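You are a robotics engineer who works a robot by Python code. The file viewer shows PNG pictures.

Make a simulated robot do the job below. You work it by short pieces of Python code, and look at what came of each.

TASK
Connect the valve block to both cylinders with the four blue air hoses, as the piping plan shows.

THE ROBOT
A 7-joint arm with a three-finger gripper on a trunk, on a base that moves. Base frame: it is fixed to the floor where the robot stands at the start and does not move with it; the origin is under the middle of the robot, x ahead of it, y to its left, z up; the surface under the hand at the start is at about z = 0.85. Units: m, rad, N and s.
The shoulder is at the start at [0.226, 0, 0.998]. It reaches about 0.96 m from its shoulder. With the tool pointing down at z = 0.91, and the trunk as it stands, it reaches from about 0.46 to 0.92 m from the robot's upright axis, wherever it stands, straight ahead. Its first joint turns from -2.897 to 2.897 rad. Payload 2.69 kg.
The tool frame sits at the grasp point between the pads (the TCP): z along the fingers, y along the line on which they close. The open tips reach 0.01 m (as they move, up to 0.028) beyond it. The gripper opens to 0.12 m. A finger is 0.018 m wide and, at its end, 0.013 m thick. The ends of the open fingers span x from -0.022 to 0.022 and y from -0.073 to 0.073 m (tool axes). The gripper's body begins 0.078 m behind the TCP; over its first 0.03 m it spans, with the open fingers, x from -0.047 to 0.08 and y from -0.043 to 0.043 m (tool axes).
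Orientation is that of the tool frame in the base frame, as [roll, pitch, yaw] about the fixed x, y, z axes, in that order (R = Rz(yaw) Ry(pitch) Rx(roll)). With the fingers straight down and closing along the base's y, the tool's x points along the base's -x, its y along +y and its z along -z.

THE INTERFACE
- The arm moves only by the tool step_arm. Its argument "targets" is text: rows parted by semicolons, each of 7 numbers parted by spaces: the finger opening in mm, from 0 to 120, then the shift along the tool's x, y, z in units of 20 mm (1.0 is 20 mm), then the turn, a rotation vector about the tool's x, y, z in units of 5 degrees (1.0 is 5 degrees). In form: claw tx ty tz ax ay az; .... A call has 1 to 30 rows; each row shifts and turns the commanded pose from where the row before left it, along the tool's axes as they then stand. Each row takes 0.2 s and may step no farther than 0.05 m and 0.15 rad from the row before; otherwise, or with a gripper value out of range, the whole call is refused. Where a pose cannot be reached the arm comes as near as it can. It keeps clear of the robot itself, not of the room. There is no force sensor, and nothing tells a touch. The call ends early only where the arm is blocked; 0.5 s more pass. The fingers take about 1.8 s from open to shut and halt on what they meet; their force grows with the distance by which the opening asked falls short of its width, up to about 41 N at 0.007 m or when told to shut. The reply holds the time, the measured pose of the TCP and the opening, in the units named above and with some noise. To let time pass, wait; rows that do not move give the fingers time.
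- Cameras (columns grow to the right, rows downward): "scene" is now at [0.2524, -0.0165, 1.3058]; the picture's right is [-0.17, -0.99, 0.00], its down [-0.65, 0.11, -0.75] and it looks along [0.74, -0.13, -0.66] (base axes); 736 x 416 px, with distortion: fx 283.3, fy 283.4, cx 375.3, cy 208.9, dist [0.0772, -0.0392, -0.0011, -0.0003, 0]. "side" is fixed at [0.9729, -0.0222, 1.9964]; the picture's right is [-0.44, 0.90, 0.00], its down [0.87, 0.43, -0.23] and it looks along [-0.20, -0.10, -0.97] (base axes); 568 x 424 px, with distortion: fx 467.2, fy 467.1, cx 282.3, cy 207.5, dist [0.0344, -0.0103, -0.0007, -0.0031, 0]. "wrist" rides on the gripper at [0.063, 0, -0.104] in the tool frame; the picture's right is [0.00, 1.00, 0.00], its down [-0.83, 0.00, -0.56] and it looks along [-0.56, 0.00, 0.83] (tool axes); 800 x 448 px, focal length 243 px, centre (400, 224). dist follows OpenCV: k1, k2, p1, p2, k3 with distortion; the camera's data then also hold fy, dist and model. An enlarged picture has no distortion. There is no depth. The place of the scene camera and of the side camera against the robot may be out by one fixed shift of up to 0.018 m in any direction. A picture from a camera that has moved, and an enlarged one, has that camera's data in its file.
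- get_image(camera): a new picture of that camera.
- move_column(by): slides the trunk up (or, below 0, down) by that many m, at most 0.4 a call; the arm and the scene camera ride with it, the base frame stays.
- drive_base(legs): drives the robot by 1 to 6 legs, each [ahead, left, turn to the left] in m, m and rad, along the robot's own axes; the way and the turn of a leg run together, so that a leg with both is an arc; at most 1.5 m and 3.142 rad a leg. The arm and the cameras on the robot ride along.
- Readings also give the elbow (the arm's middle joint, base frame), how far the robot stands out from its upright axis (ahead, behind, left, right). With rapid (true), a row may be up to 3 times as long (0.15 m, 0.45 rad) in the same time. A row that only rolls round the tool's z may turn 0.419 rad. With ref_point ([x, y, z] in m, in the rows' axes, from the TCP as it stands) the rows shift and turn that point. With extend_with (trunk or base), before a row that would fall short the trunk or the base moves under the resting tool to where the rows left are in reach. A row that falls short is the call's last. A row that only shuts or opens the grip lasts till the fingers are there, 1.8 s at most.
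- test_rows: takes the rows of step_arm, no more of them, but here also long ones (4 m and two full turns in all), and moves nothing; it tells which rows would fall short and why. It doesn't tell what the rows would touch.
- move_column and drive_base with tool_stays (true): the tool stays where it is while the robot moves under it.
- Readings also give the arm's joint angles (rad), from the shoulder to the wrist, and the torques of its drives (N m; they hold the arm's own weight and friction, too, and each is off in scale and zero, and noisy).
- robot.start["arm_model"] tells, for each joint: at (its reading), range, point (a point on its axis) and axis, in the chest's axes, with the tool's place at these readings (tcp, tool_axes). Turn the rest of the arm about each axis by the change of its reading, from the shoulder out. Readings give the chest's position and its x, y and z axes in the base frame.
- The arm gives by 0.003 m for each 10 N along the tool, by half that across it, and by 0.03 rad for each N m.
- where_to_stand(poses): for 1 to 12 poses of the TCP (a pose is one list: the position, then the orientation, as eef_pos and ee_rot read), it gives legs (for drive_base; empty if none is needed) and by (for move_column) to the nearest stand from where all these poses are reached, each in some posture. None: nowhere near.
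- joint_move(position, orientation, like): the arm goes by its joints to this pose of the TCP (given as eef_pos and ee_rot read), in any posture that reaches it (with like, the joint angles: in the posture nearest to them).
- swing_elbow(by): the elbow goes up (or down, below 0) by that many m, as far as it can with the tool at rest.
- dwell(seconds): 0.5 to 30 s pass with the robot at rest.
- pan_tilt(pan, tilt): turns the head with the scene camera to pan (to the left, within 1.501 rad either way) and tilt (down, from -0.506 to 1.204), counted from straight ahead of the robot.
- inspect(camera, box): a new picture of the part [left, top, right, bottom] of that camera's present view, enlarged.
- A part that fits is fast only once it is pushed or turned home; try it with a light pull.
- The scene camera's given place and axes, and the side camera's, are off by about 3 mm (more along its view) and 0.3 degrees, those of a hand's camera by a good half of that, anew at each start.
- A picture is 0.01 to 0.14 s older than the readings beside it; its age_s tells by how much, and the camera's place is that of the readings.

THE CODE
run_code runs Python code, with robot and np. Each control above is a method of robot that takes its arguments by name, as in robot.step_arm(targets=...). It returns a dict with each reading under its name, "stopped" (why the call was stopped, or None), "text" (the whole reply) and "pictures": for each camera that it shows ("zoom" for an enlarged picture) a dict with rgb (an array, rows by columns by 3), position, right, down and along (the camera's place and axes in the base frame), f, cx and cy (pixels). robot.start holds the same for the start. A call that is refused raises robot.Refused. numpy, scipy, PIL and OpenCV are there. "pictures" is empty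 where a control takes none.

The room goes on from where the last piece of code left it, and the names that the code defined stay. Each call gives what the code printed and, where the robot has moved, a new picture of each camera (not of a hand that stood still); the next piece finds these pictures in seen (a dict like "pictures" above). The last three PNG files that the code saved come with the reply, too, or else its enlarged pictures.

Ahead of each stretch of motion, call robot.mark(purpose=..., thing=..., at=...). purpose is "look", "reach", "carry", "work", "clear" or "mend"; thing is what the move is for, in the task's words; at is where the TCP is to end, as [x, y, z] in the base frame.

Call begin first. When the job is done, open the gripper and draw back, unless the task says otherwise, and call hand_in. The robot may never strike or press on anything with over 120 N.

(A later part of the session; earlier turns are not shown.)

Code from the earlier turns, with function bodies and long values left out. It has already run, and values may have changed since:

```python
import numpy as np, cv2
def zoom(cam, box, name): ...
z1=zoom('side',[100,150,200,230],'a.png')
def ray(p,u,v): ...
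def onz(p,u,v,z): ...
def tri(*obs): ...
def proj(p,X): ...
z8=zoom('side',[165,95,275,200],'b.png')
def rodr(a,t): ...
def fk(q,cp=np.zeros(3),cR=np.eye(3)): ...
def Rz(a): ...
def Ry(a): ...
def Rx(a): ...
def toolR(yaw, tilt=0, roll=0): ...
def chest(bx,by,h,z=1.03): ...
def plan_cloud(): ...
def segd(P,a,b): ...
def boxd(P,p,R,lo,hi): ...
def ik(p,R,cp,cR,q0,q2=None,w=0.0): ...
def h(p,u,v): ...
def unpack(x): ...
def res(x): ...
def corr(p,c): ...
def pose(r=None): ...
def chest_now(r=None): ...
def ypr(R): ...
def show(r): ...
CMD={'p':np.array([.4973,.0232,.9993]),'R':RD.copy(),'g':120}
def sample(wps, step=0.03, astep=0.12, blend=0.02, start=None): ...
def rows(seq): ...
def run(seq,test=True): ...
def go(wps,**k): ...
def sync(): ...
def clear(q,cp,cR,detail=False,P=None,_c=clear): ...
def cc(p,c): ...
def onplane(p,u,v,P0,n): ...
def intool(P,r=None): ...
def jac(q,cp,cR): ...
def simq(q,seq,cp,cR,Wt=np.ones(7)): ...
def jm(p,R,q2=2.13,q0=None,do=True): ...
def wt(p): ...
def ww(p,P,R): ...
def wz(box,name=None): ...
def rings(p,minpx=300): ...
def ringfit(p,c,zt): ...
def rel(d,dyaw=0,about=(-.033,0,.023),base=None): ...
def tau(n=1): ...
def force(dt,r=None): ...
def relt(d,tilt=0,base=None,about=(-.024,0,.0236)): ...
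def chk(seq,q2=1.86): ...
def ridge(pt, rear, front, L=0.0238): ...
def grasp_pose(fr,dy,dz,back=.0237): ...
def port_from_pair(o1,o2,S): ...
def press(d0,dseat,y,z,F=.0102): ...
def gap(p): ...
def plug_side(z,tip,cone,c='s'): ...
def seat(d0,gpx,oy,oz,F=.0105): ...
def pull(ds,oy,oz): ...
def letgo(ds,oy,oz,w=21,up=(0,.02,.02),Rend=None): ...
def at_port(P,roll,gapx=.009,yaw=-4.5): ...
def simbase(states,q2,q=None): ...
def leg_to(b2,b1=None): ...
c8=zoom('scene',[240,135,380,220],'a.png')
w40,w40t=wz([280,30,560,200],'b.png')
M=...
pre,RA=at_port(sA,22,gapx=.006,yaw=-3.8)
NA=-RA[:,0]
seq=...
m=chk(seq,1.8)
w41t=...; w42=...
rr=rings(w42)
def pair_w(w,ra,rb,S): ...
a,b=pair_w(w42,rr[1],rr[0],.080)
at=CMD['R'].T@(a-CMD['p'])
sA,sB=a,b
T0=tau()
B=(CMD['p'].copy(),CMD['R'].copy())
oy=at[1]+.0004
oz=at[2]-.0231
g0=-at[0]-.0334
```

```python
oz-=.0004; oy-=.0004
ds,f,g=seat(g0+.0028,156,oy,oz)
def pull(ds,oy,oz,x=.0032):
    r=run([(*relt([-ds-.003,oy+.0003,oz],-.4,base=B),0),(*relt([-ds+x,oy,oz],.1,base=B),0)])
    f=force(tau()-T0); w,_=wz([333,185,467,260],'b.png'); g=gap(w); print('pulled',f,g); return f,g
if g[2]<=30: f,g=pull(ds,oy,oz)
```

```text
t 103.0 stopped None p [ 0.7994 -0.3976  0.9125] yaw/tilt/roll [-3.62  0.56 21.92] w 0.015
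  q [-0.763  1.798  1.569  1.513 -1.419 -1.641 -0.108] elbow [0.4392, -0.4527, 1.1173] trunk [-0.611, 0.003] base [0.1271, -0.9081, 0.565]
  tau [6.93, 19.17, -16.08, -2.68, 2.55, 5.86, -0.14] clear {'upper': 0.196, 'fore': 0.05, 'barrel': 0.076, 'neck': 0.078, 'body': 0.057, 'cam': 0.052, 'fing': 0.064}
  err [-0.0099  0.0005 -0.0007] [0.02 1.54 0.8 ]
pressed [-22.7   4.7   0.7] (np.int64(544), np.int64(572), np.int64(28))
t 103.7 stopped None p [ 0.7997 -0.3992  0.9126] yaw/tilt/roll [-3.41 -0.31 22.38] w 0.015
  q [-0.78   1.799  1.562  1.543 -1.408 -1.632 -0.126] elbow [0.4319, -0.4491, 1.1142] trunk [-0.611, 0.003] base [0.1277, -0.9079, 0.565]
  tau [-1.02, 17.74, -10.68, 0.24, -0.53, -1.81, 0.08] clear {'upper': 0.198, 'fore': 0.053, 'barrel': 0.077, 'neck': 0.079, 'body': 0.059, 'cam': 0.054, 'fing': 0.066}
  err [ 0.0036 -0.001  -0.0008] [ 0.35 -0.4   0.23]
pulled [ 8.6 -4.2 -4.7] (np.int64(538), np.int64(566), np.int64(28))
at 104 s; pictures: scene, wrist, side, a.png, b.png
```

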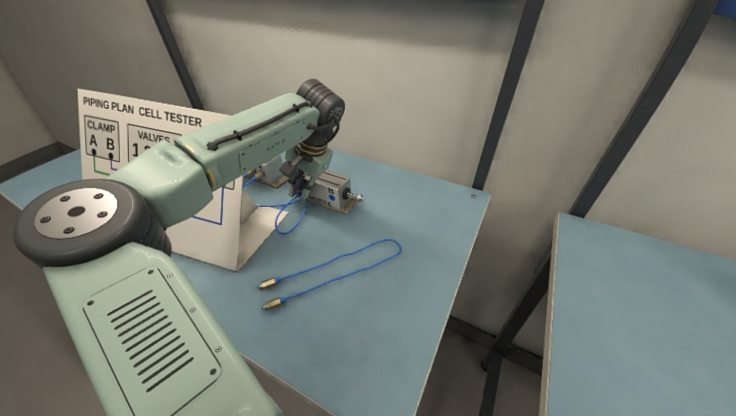

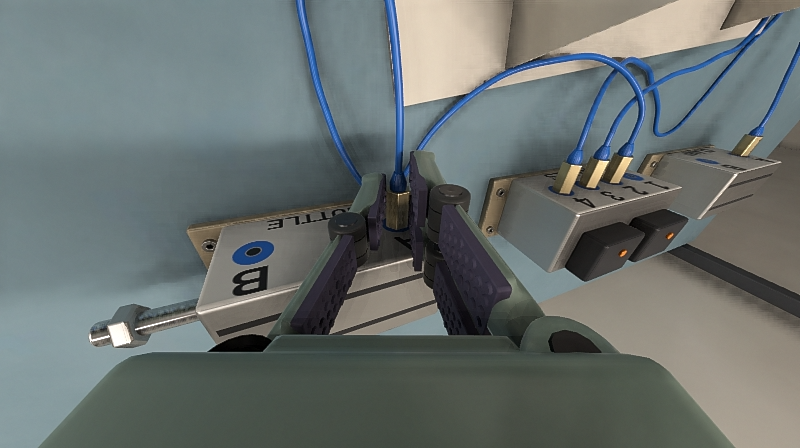

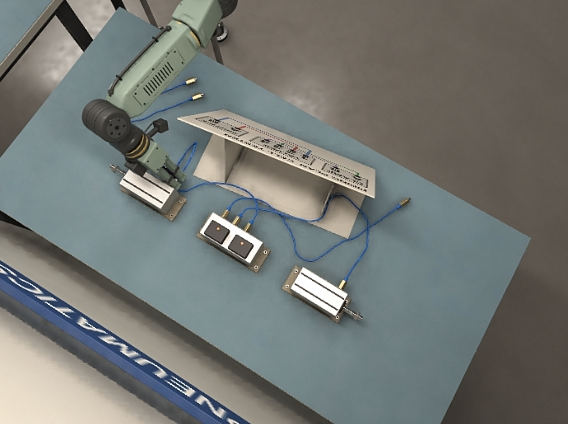

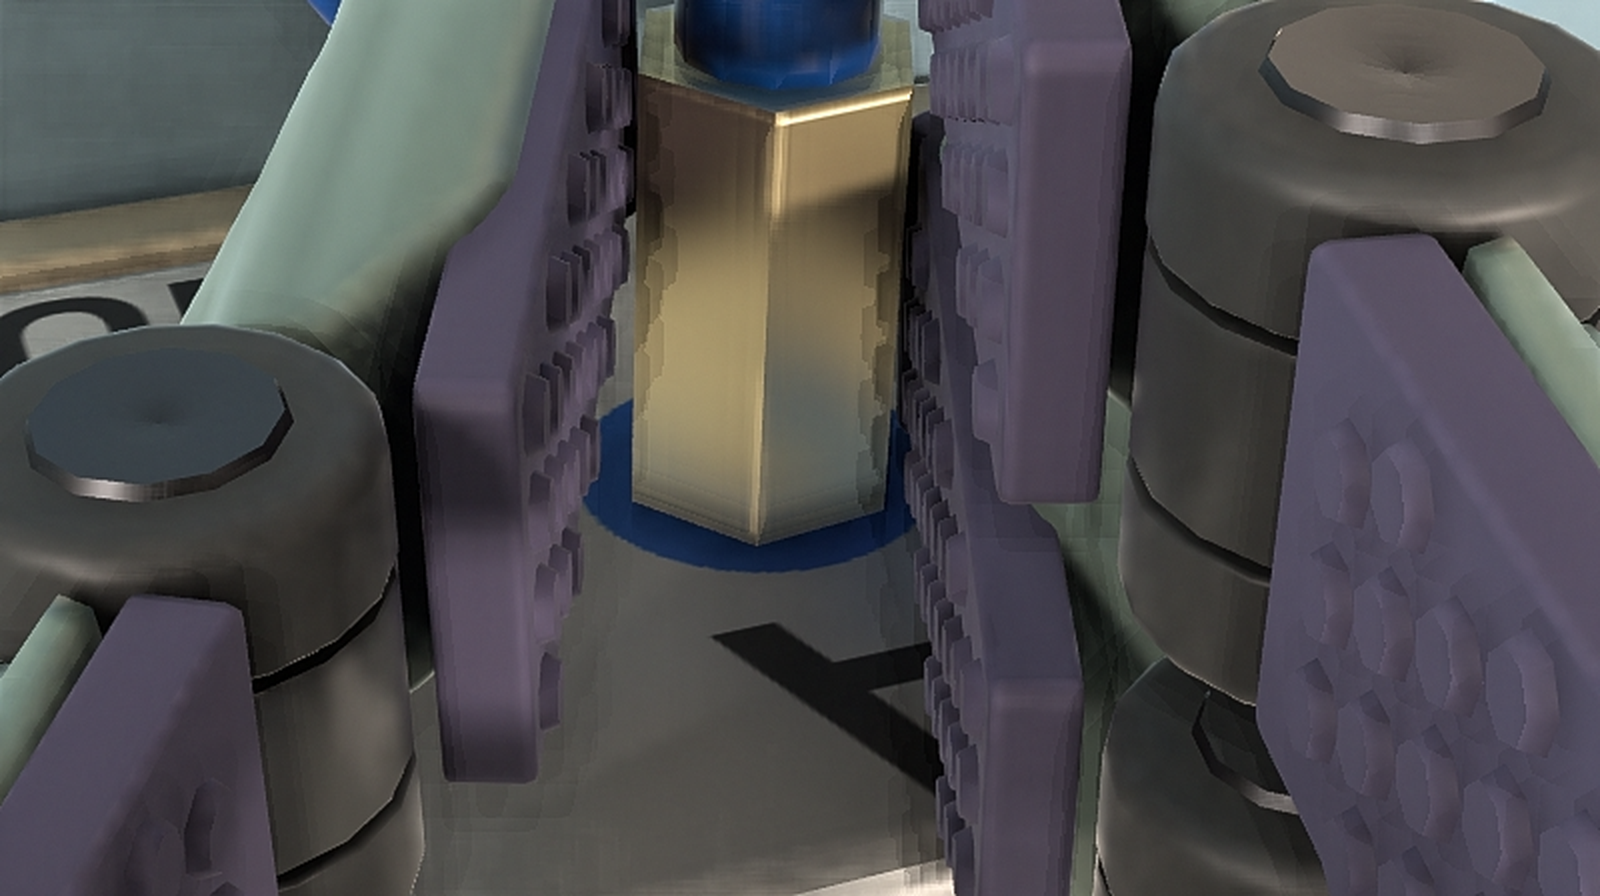

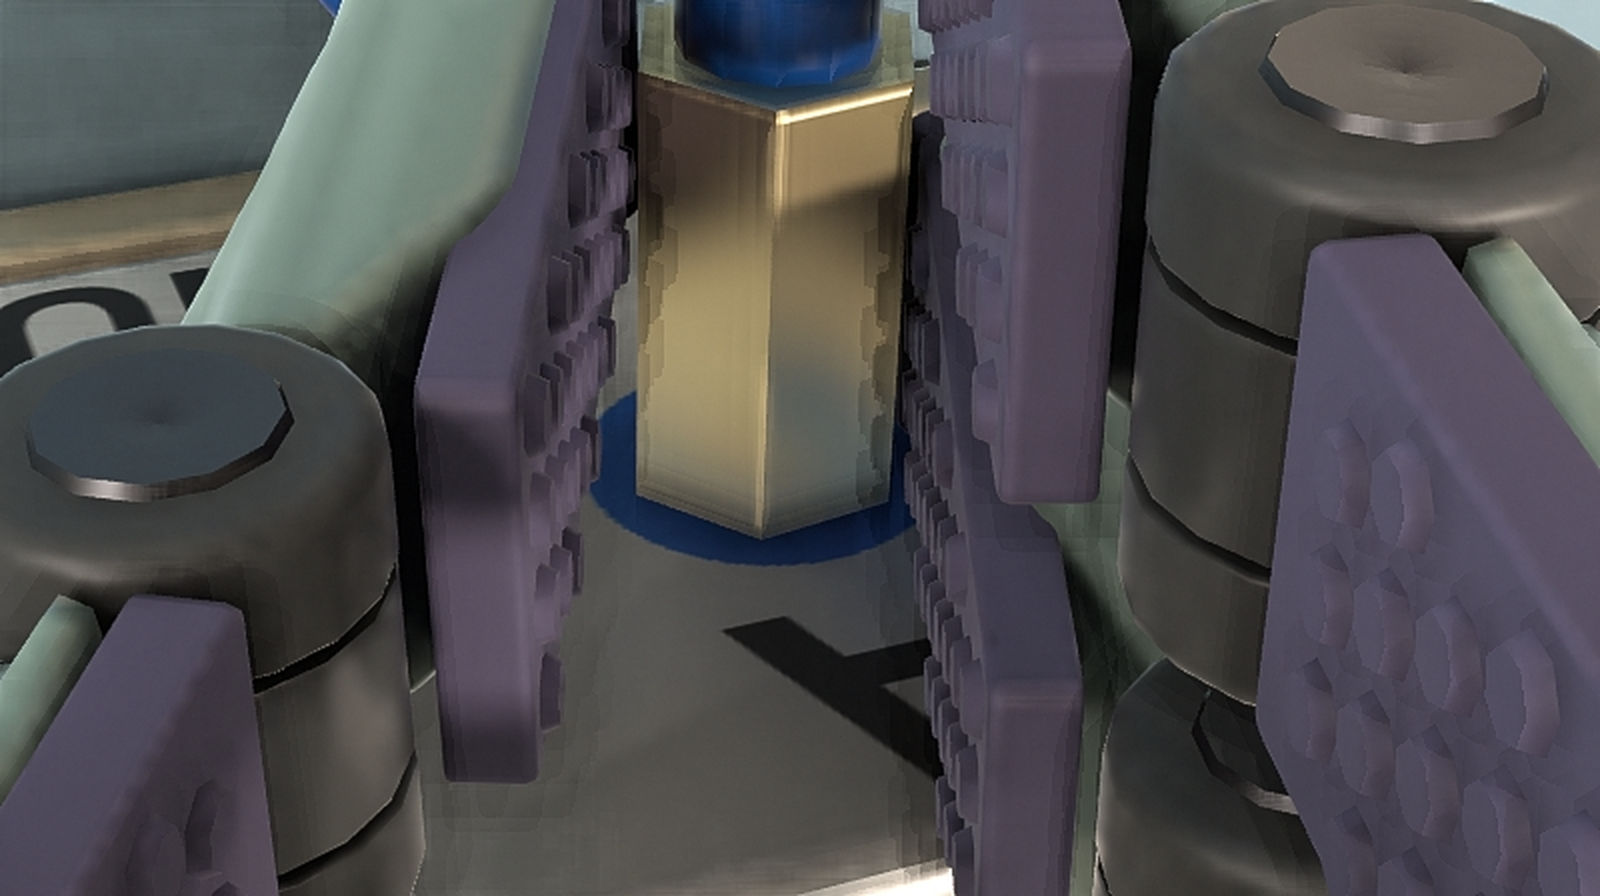

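```python
robot.mark(purpose='clear',thing='third hose, plug in SHUTTLE port A',at=[0.78,-0.44,0.955])
r=run(letgo(ds+.0005,oy,oz,w=28,up=(-.012,-.035,.025),Rend=toolR(np.radians(3),0,np.radians(17))))
z20=zoom('side',[160,60,230,112],'a.png')
Tb,ywb=plug_side(z20,(720,549),(466,640)); Ta,ywa=plug_side(z20,(616,298),(364,390))
off=np.array([.003,.0025,0])
cp,cR=chest_now()
for T,yw in ((Tb,ywb),(Ta,ywa)):
    for q2 in (1.6,1.8):
        q,e=ik(np.r_[T[:2],.879]+off,toolR(yw),cp,cR,np.array([-1.4,1.7,1.4,2.2,-1.8,-1.6,-2.8]),q2=q2); print(q.round(2),e,clear(q,cp,cR,True))
```

```text
t 105.7 stopped None p [ 0.7826 -0.44    0.9567] yaw/tilt/roll [ 3.3   0.   17.05] w 0.0303
  q [-0.777  1.847  1.473  1.56  -1.559 -1.751 -0.262] elbow [0.4293, -0.4563, 1.1392] trunk [-0.611, 0.003] base [0.1273, -0.908, 0.565]
  tau [0.26, 16.88, -10.59, -2.18, 0.42, -0.16, -0.04] clear {'upper': 0.21, 'fore': 0.082, 'barrel': 0.106, 'neck': 0.082, 'body': 0.062, 'cam': 0.072, 'fing': 0.078}
  err [-0.0017 -0.0007  0.0017] [0.05 0.   0.3 ]
len 0.04351268707592907 tcp [ 0.5791 -0.4745  0.857 ] yaw 137.87709265502843
len 0.04361861072805072 tcp [ 0.5477 -0.5108  0.857 ] yaw 138.4450902370785
[-1.36  1.6   1.36  2.11 -1.7  -1.73 -2.61] 3.054593913009545e-07 {'upper': 0.333, 'fore': 0.101, 'barrel': 0.092, 'neck': 0.066, 'body': 0.048, 'cam': 0.079, 'fing': 0.036}
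[-1.39  1.8   1.47  2.11 -1.82 -1.54 -2.57] 3.6438222750987266e-07 {'upper': 0.367, 'fore': 0.101, 'barrel': 0.092, 'neck': 0.066, 'body': 0.048, 'cam': 0.079, 'fing': 0.036}
[-1.44  1.6   1.34  2.27 -1.74 -1.73 -2.7 ] 1.5456104088544585e-07 {'upper': 0.354, 'fore': 0.145, 'barrel': 0.133, 'neck': 0.111, 'body': 0.093, 'cam': 0.123, 'fing': 0.07}
[-1.47  1.8   1.43  2.27 -1.83 -1.53 -2.66] 2.751681599445219e-07 {'upper': 0.385, 'fore': 0.145, 'barrel': 0.134, 'neck': 0.111, 'body': 0.093, 'cam': 0.123, 'fing': 0.07}
at 106 s; pictures: scene, wrist, side, a.png
```

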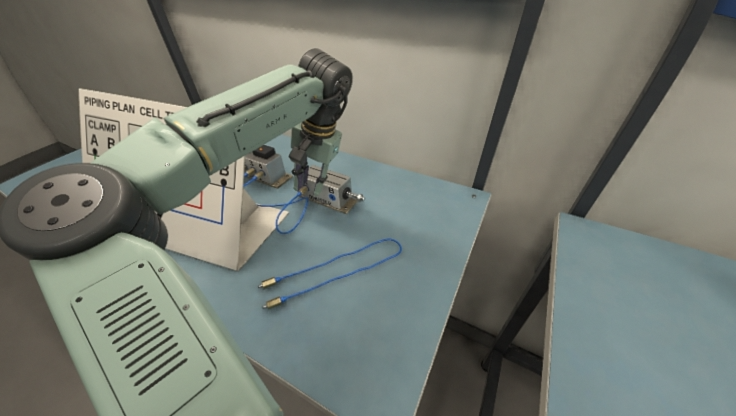

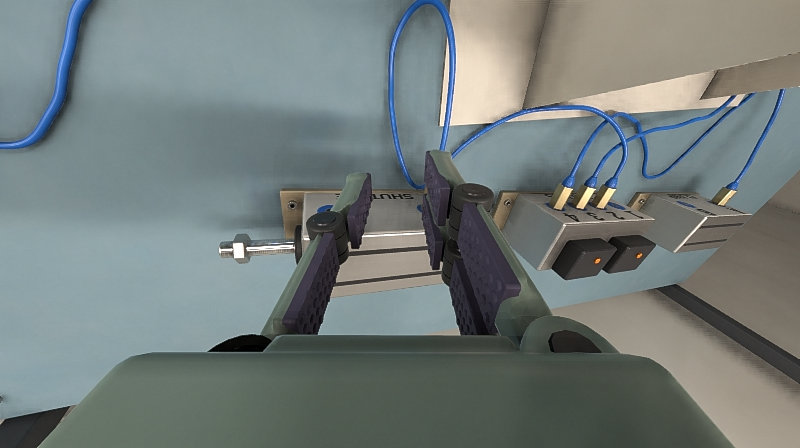

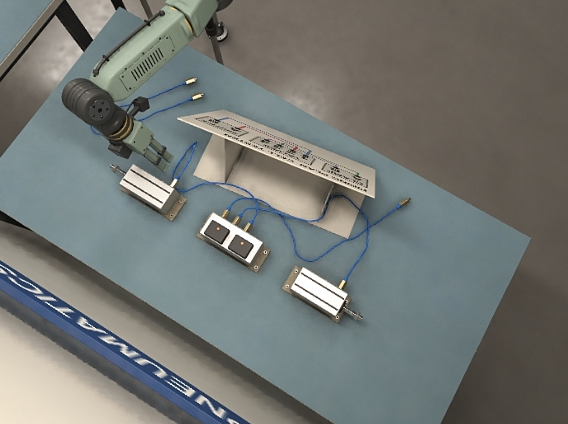

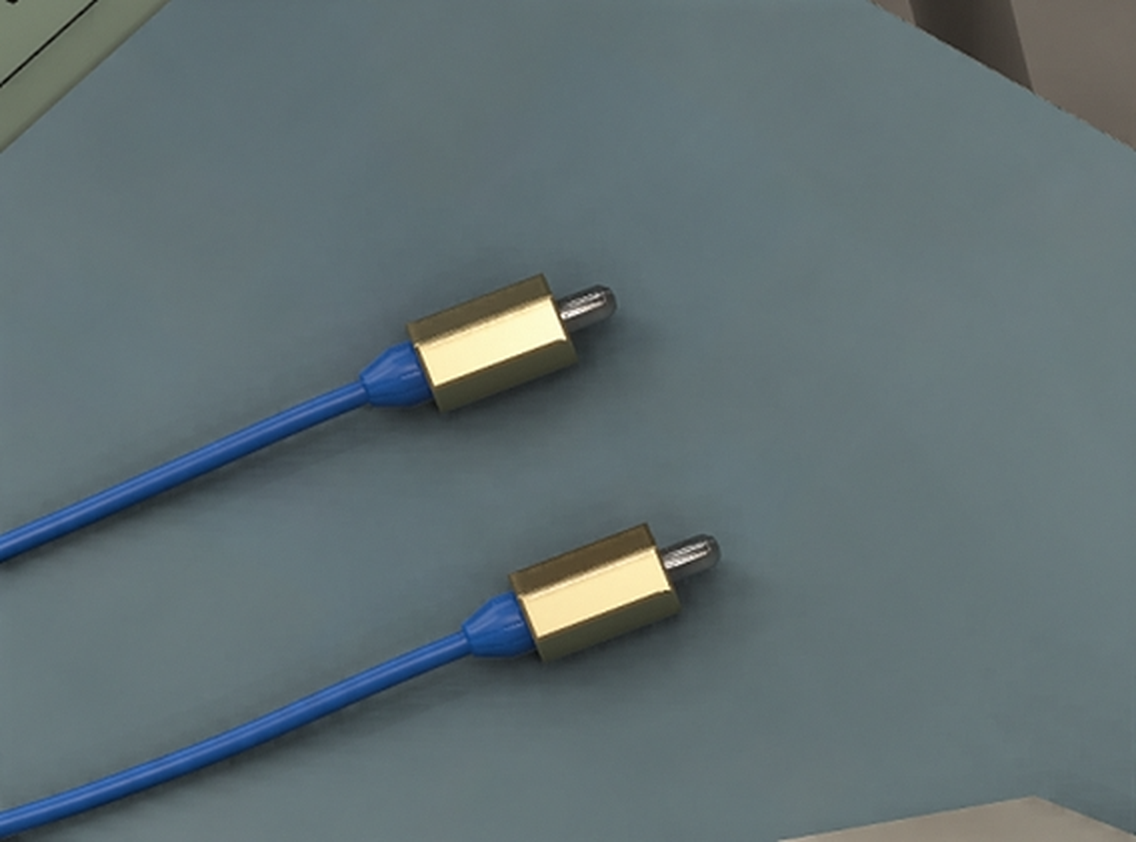

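```python
T=Tb+off
robot.mark(purpose='reach',thing='fourth blue air hose, plug',at=[float(T[0]),float(T[1]),0.879])
seq=sample([([0.69,-0.505,0.95],toolR(np.radians(70),0,np.radians(5)),30),([T[0],T[1],0.914],toolR(ywb+np.radians(.4)),30)],step=.04,astep=.135)
if chk(seq,1.7)>.015:
    r=run(seq)
    w44,w44t=wz([310,120,490,220],'a.png')
```

```text
min clear {'upper': 0.178, 'fore': 0.075, 'barrel': 0.078, 'neck': 0.072, 'body': 0.04, 'cam': 0.078, 'fing': 0.036} end q [-1.36  1.7   1.33  2.08 -1.81 -1.72 -2.6 ] 0.0
t 109.9 stopped None p [ 0.5808 -0.4737  0.9135] yaw/tilt/roll [138.4    0.06  -0.03] w 0.0303
  q [-1.398  1.868  1.415  2.089 -1.904 -1.555 -2.562] elbow [0.2205, -0.4535, 1.1427] trunk [-0.611, 0.003] base [0.1273, -0.908, 0.565]
  tau [-0.1, 13.03, -10.39, -2.58, 0.12, 0.14, -0.05] clear {'upper': 0.377, 'fore': 0.117, 'barrel': 0.109, 'neck': 0.079, 'body': 0.063, 'cam': 0.089, 'fing': 0.037}
  err [-0.0013 -0.0017 -0.0005] [-0.01 -0.07  0.13]
at 110 s; pictures: scene, wrist, side, a.png
```

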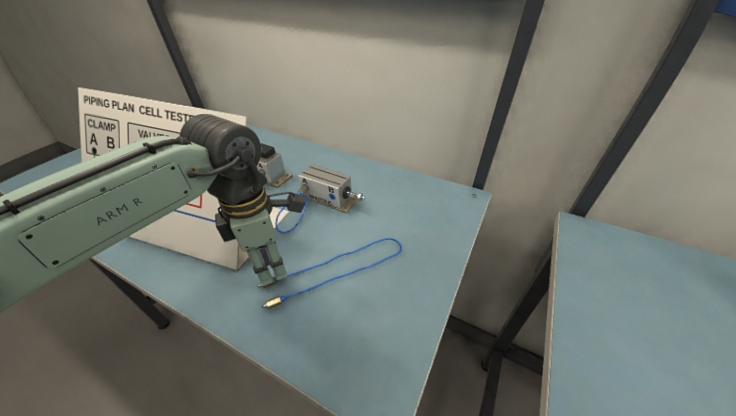

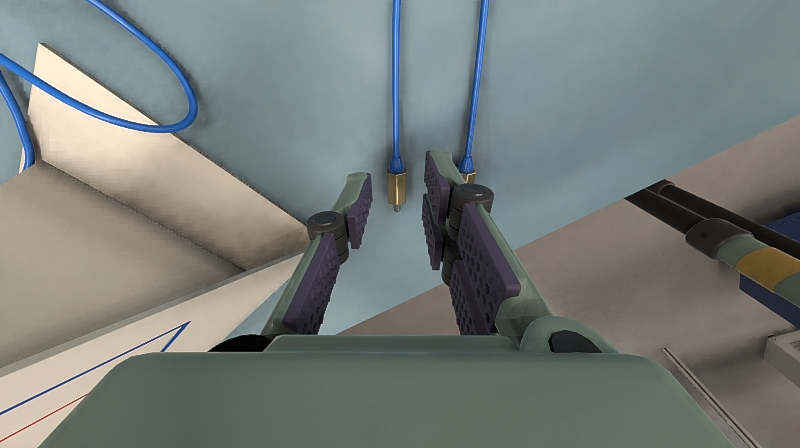

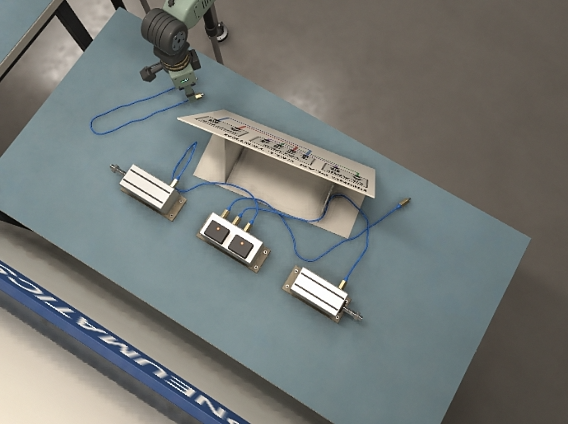

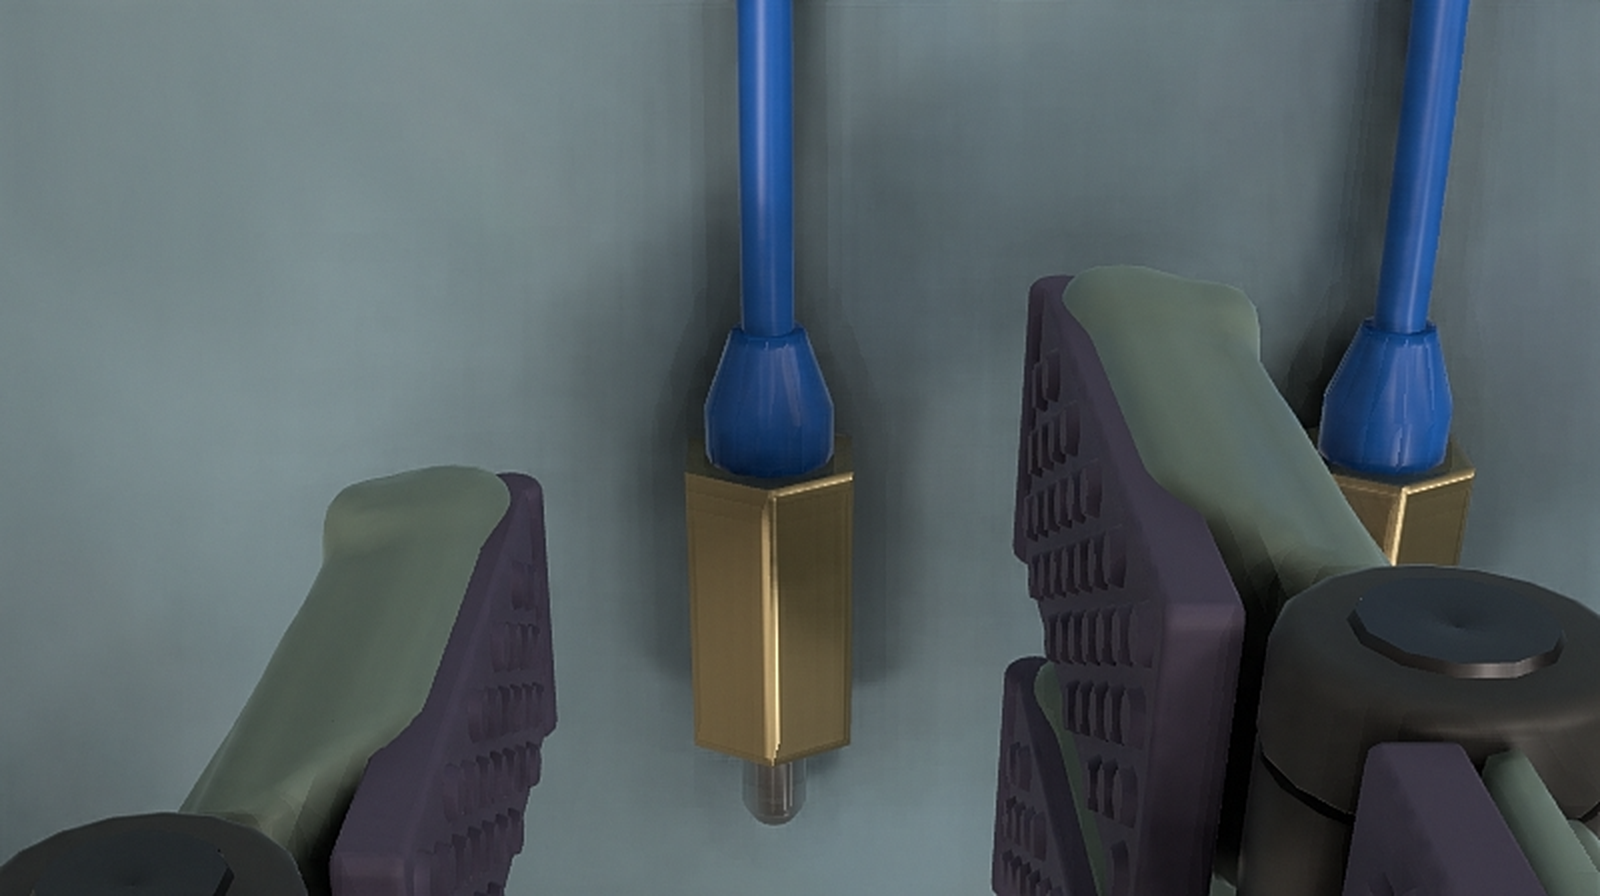

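```python
fr,re,dy=ridge(w44t,(771,489),(774,766)); print(fr,re,dy)
pg,Rg=grasp_pose(fr,dy,np.clip(fr[2]-.0155,.0335,.035),back=.024); print(pg,ypr(Rg))
r=run(sample([(pg,Rg,28)],step=.02)+[(pg,Rg,0)])
w45,w45t=wz([333,185,467,260],'a.png')
```

```text
[-0.0242 -0.0007  0.0494] [-0.0004 -0.0008  0.0494] 0.3411463724565996
[ 0.5825 -0.4712  0.8801] [138.6182   0.       0.    ]
t 111.7 stopped None p [ 0.5824 -0.4721  0.8808] yaw/tilt/roll [138.69  -0.06  -0.15] w 0.0154
  q [-1.389  1.824  1.484  2.112 -1.831 -1.517 -2.583] elbow [0.2231, -0.4489, 1.1229] trunk [-0.611, 0.003] base [0.1273, -0.908, 0.565]
  tau [-0.23, 12.84, -10.26, -2.13, 0.01, 0.11, -0.04] clear {'upper': 0.369, 'fore': 0.101, 'barrel': 0.092, 'neck': 0.066, 'body': 0.049, 'cam': 0.079, 'fing': 0.036}
  err [-0.0001 -0.0009  0.0007] [ 0.15 -0.06  0.07]
at 112 s; pictures: scene, wrist, side, a.png
```

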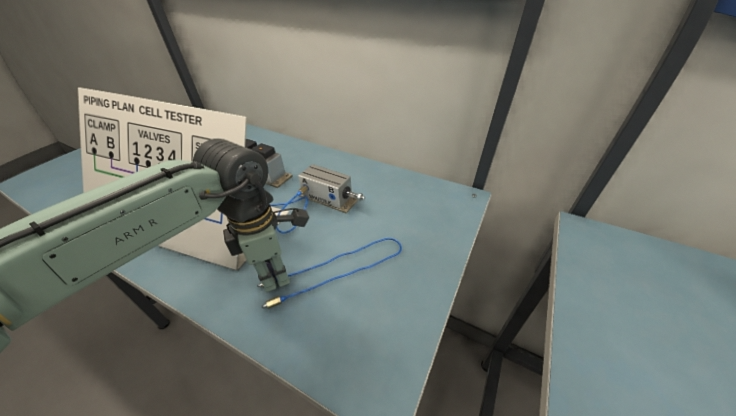

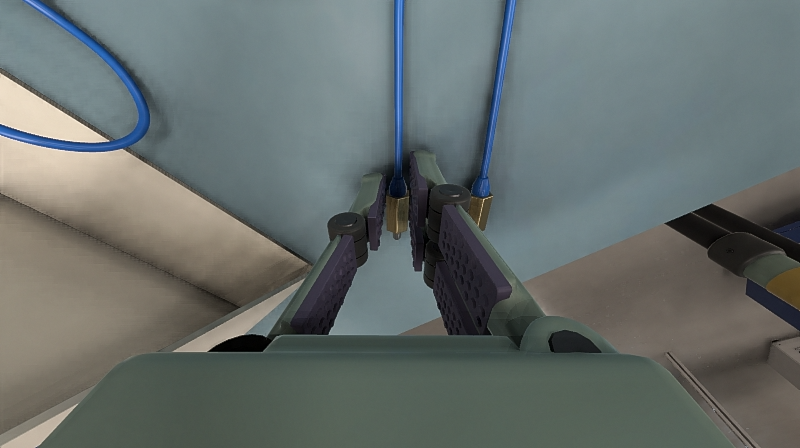

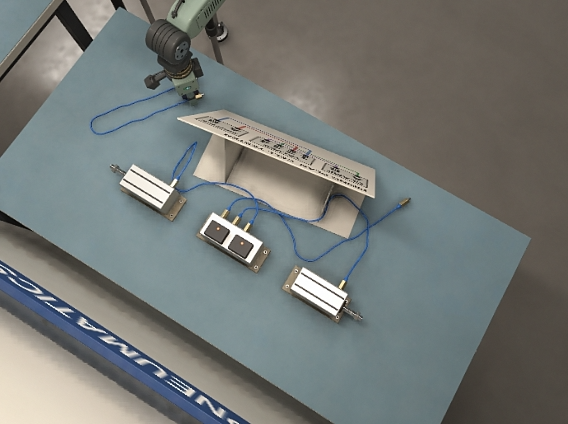

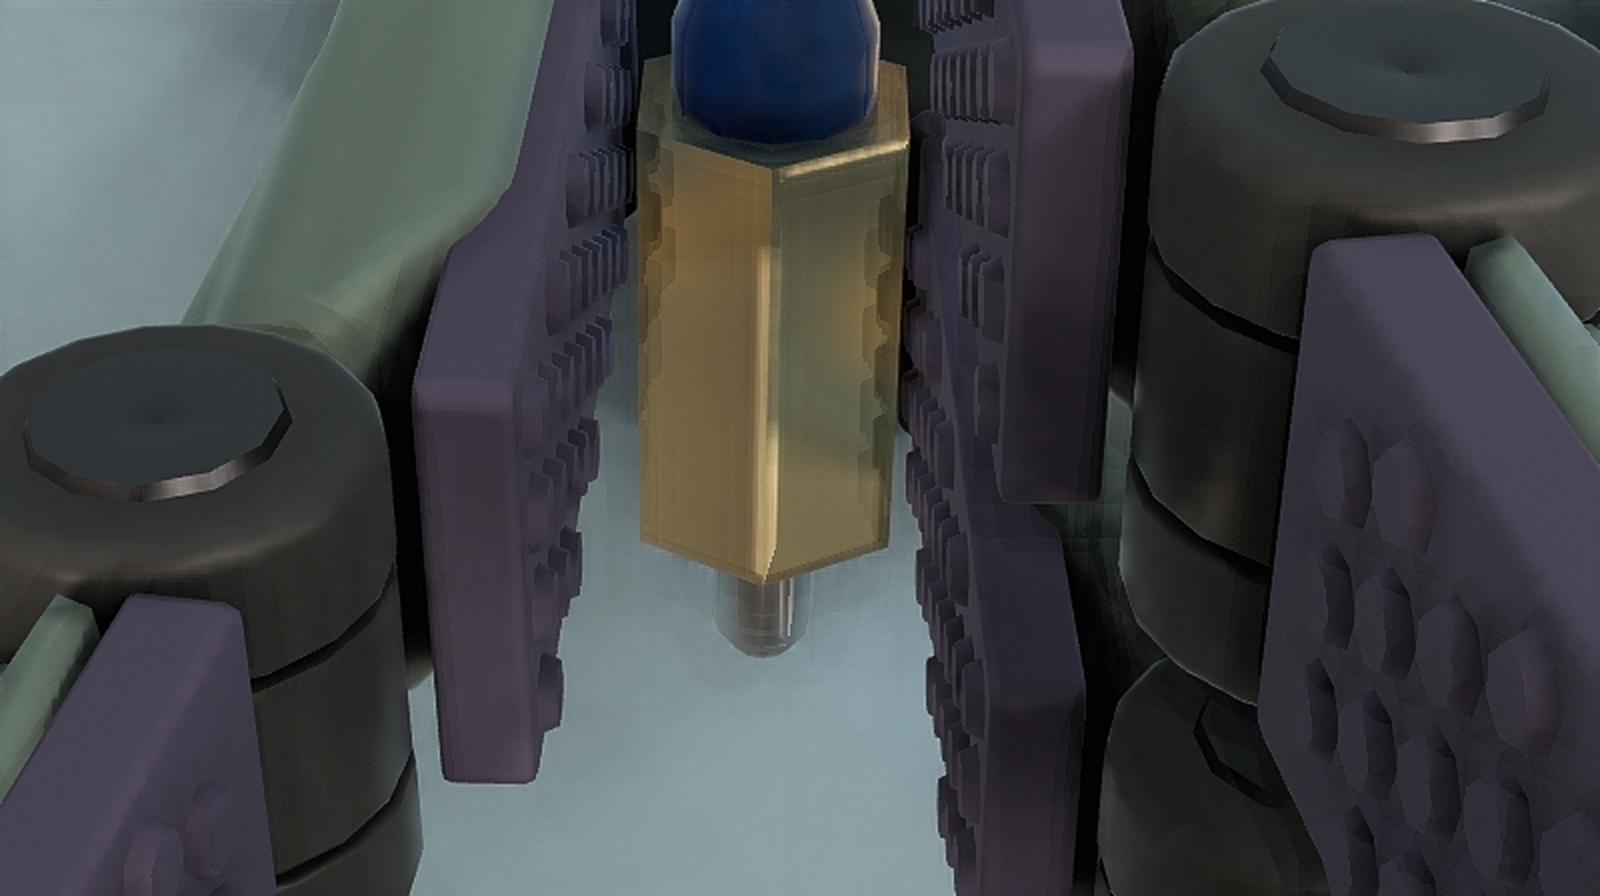

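```python
fr,re,dy=ridge(w45t,(774,168),(765,584)); print(fr,re,dy)
robot.mark(purpose='carry',thing='fourth hose, plug to SHUTTLE port B',at=[0.791,-0.473,0.913])
pre,RA=at_port(sB+[0,-.0003,.0002],10,gapx=.0062,yaw=-4.0); NA=-RA[:,0]
seq=sample([([0.605,-0.485,0.925],toolR(np.radians(125)),0),([0.69,-0.50,0.94],toolR(np.radians(55),0,np.radians(4)),0),(pre-NA*.02+[0,-.003,.006],toolR(np.radians(2),0,np.radians(10)),0),(pre-NA*.004,RA,0)],step=.035,astep=.135,blend=.02)+[(pre,RA,0)]
if chk(seq,1.7)>.015:
    r=run(seq)
    w46,w46t=wz([333,185,467,260],'a.png')
    w47,w47t=wz([350,160,600,300],'b.png'); print(rings(w47t),rings(w46t))
```

```text
[-0.0247 -0.0003  0.0156] [-0.0009  0.0002  0.0156] -1.202737616556301
min clear {'upper': 0.189, 'fore': 0.074, 'barrel': 0.078, 'neck': 0.07, 'body': 0.045, 'cam': 0.083, 'fing': 0.04} end q [-0.81  1.7   1.4   1.65 -1.54 -1.77 -0.2 ] 0.0
t 116.2 stopped None p [ 0.7742 -0.4733  0.9134] yaw/tilt/roll [-3.96  0.17 10.23] w 0.0154
  q [-0.813  1.752  1.454  1.651 -1.588 -1.714 -0.202] elbow [0.4229, -0.4448, 1.1051] trunk [-0.611, 0.003] base [0.1273, -0.908, 0.565]
  tau [-0.63, 16.93, -11.2, -0.95, 0.41, 0.07, -0.07] clear {'upper': 0.199, 'fore': 0.075, 'barrel': 0.091, 'neck': 0.098, 'body': 0.079, 'cam': 0.088, 'fing': 0.105}
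  err [-0.0012 -0.001  -0.0013] [0.24 0.16 0.07]
[(np.float64(153.94), np.float64(273.66), 704, 3288)] [(np.float64(389.23), np.float64(361.87), 2434, 11550)]
at 116 s; pictures: scene, wrist, side, a.png, b.png
```

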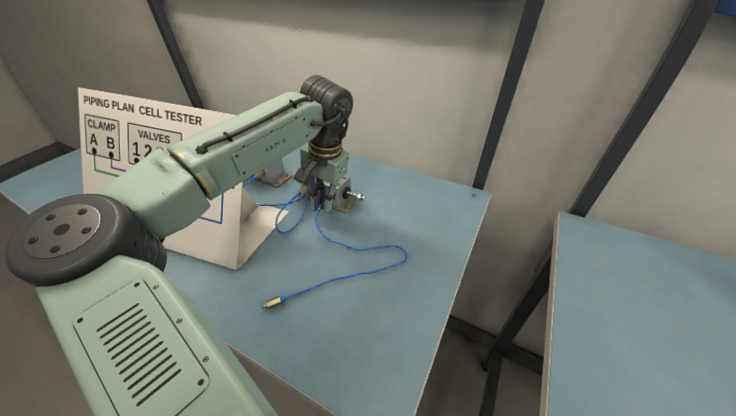

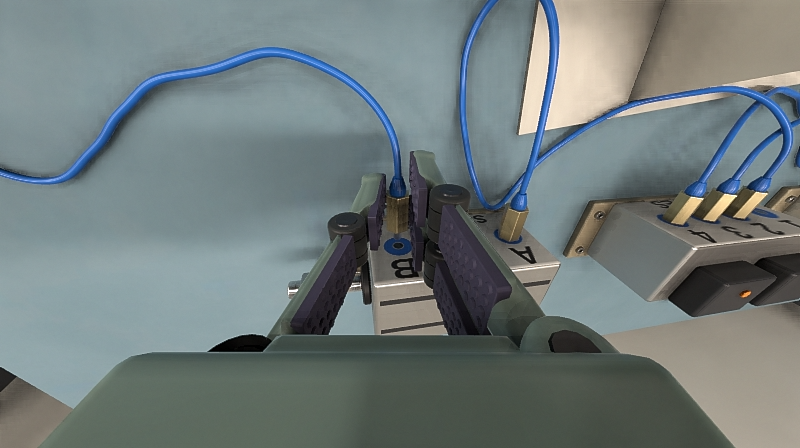

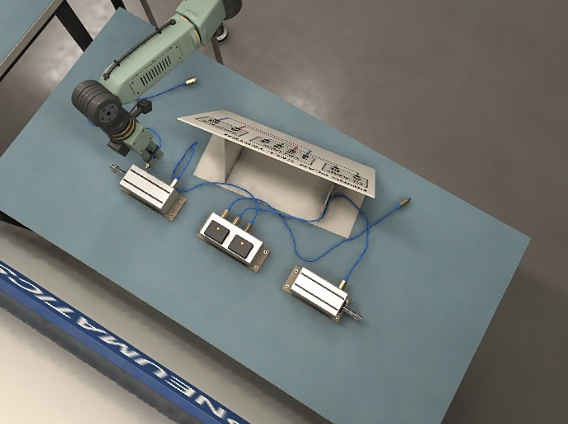

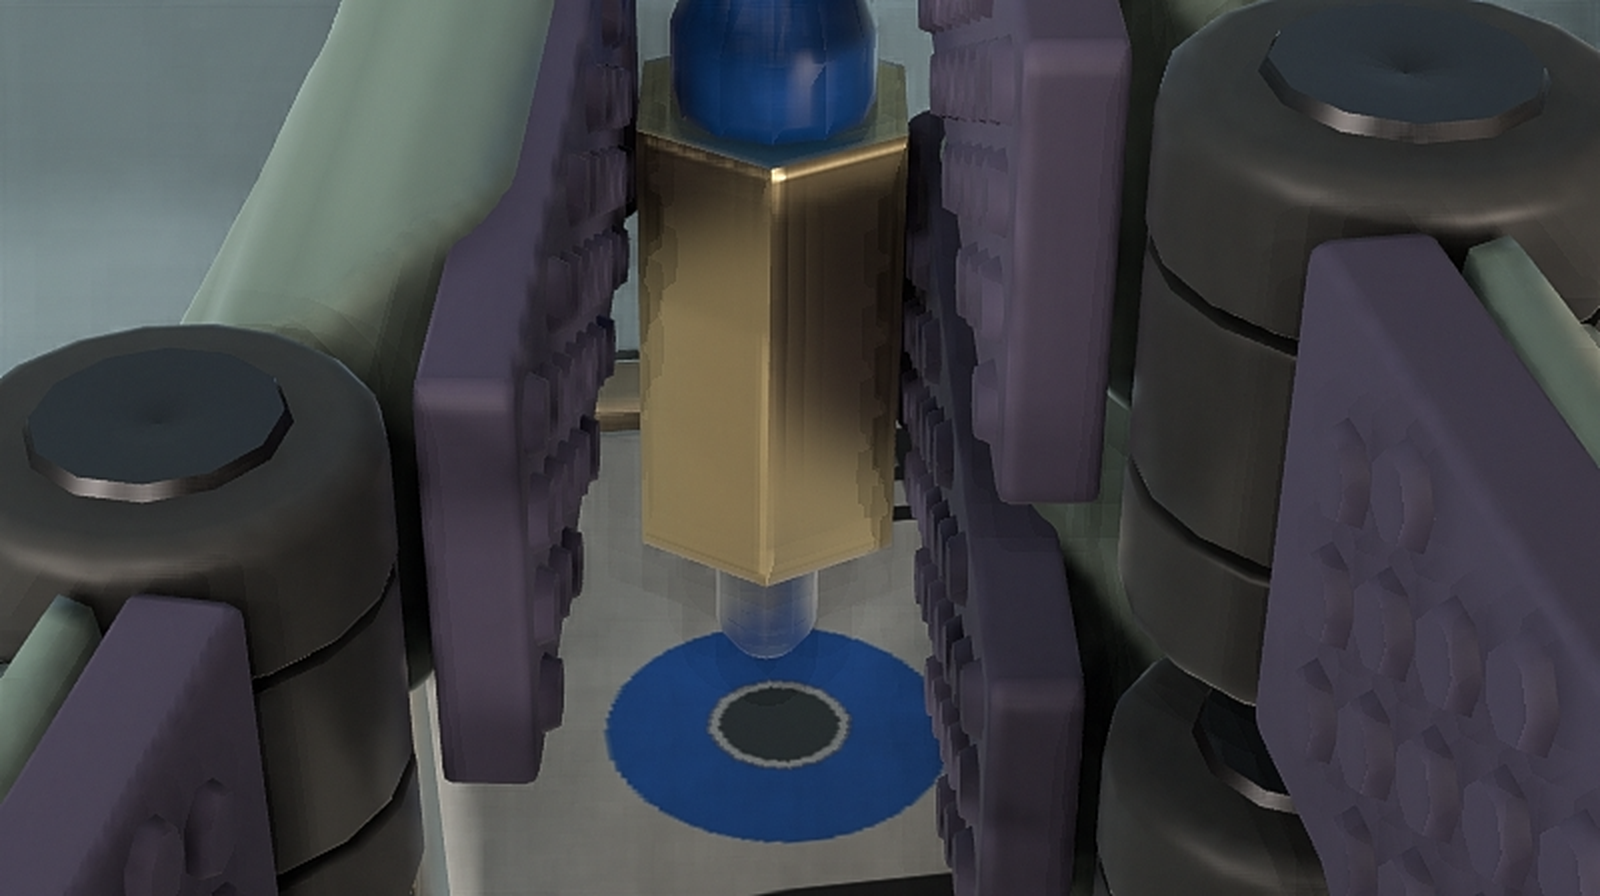

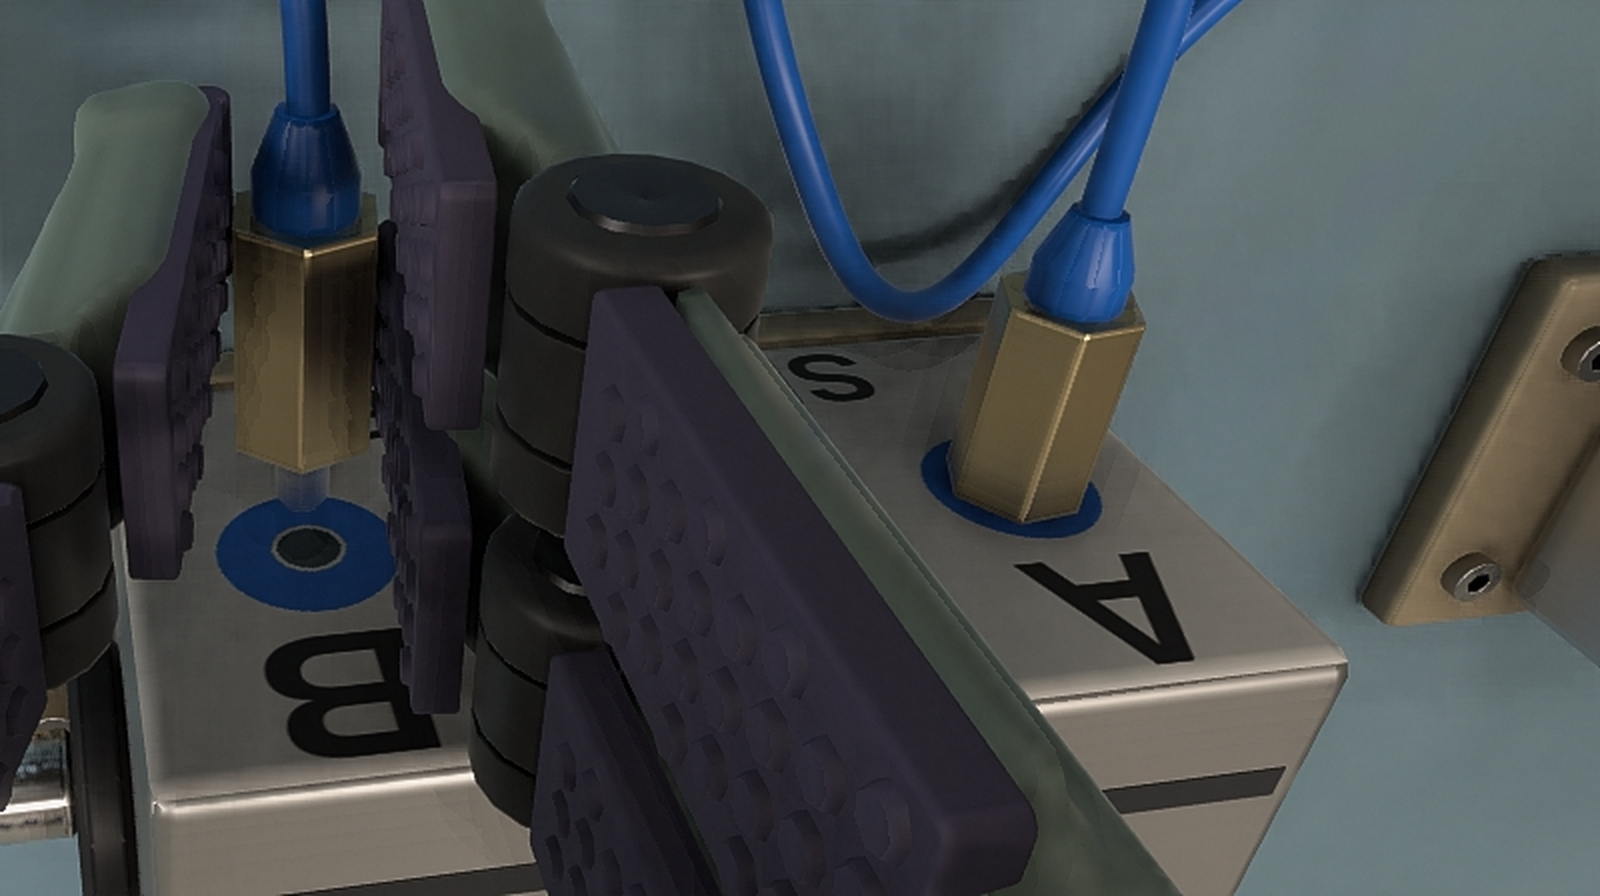

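```python
import inspect as _i
robot.mark(purpose="work",thing="push the hose's plug into SHUTTLE port B",at=[0.795,-0.474,0.914])
T0=tau(); B=(CMD['p'].copy(),CMD['R'].copy())
oy,oz,g0=.0006,-.0005,.0045
r=run([(*rel([-.002,oy,oz],base=B),0),(*rel([-g0+.0005,oy,oz],base=B),0),(*rel([-g0-.0028,oy,oz],base=B),0)])
print(force(tau()-T0)); w,_=wz([333,185,467,260],'a.png'); print(gap(w))
```

```text
t 117.1 stopped None p [ 0.7806 -0.4728  0.9149] yaw/tilt/roll [-3.98  0.29 10.12] w 0.0154
  q [-0.796  1.752  1.456  1.627 -1.587 -1.716 -0.197] elbow [0.4271, -0.4468, 1.102] trunk [-0.611, 0.003] base [0.1272, -0.908, 0.565]
  tau [-0.11, 16.74, -11.04, -1.61, 0.65, 0.23, -0.04] clear {'upper': 0.195, 'fore': 0.074, 'barrel': 0.093, 'neck': 0.1, 'body': 0.08, 'cam': 0.089, 'fing': 0.109}
  err [-0.0022 -0.0005 -0.0004] [0.14 0.28 0.07]
[-1.1  0.6  0.8]
(np.int64(588), np.int64(746), np.int64(158))
at 117 s; pictures: scene, wrist, side, a.png
```

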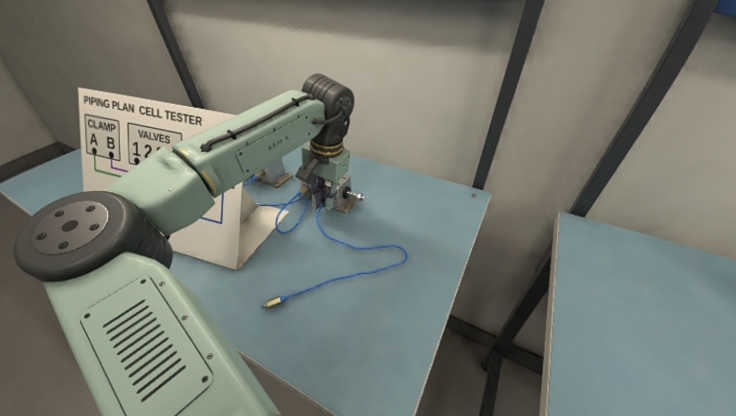

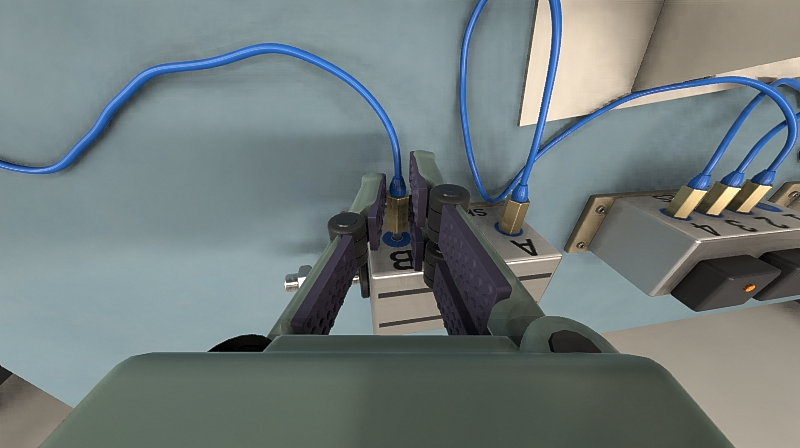

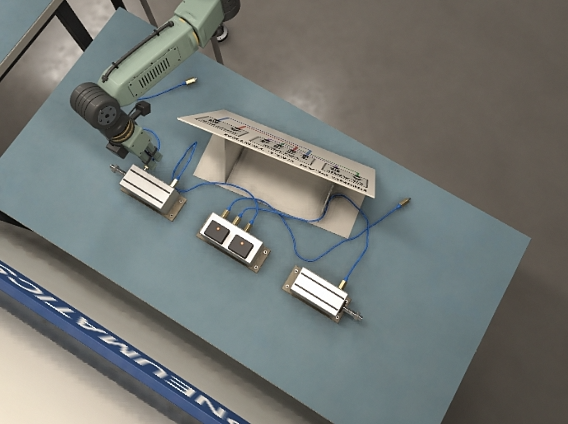

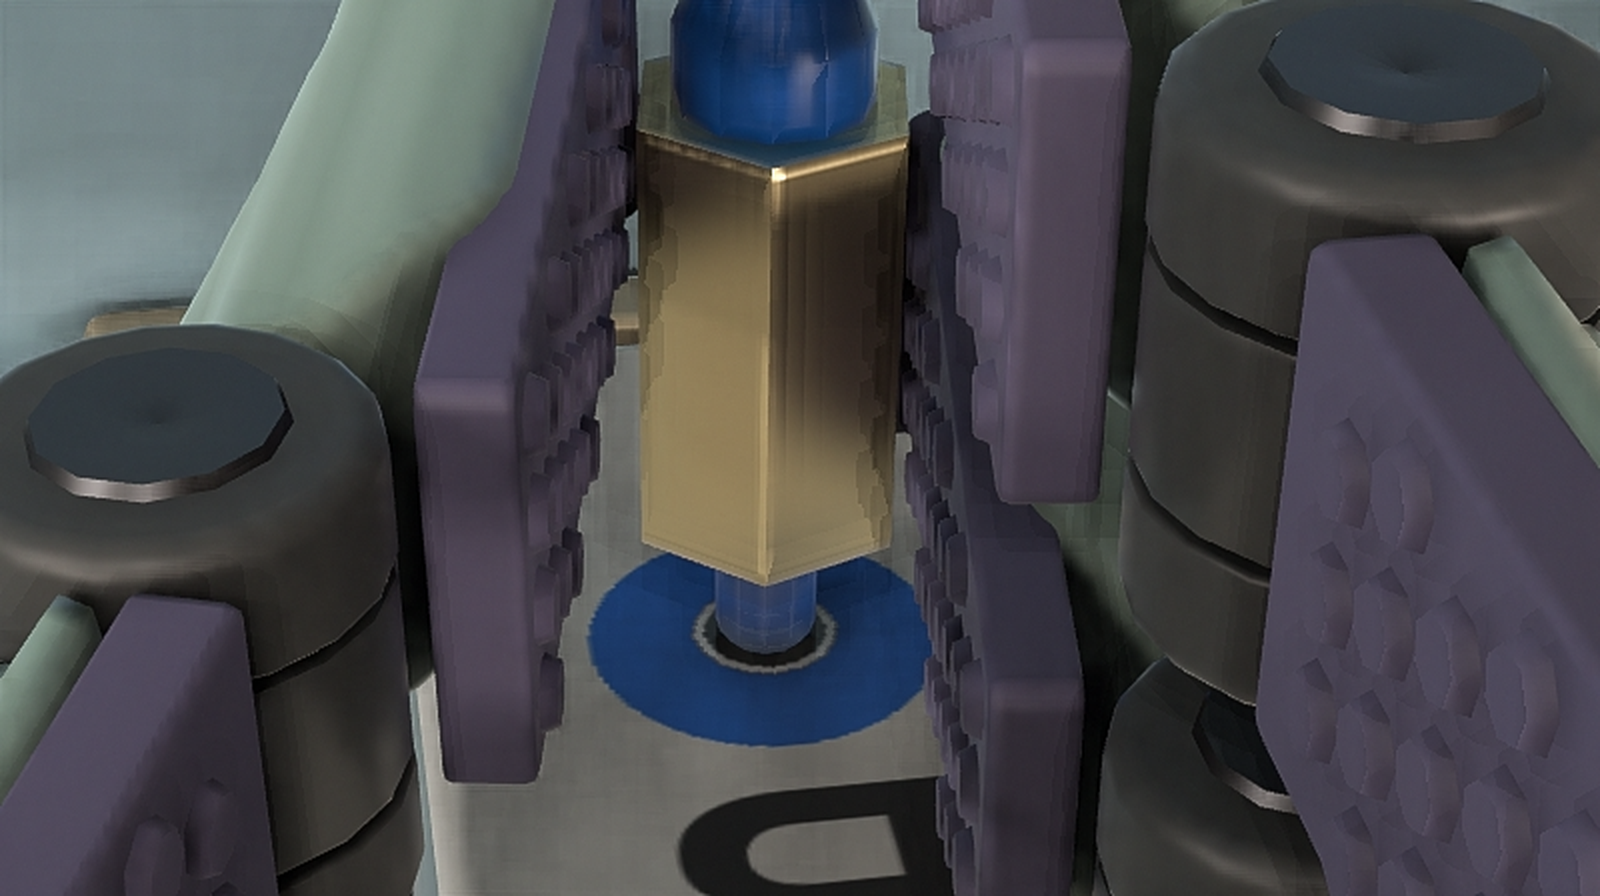

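```python
ds,f,g=seat(g0+.0028,158,oy,oz)
```

```text
t 118.5 stopped None p [ 0.7912 -0.4722  0.914 ] yaw/tilt/roll [-4.01  0.81  9.72] w 0.0154
  q [-0.757  1.747  1.459  1.576 -1.583 -1.724 -0.182] elbow [0.4382, -0.4471, 1.0998] trunk [-0.611, 0.003] base [0.127, -0.908, 0.565]
  tau [4.99, 18.68, -15.1, -2.9, 2.58, 5.66, -0.15] clear {'upper': 0.186, 'fore': 0.072, 'barrel': 0.098, 'neck': 0.103, 'body': 0.084, 'cam': 0.092, 'fing': 0.116}
  err [-0.0091  0.0005 -0.001 ] [-0.15  1.9   0.32]
pressed [-22.7   4.4   0.2] (np.int64(564), np.int64(592), np.int64(28))
at 118 s; pictures: scene, wrist, side, a.png
```

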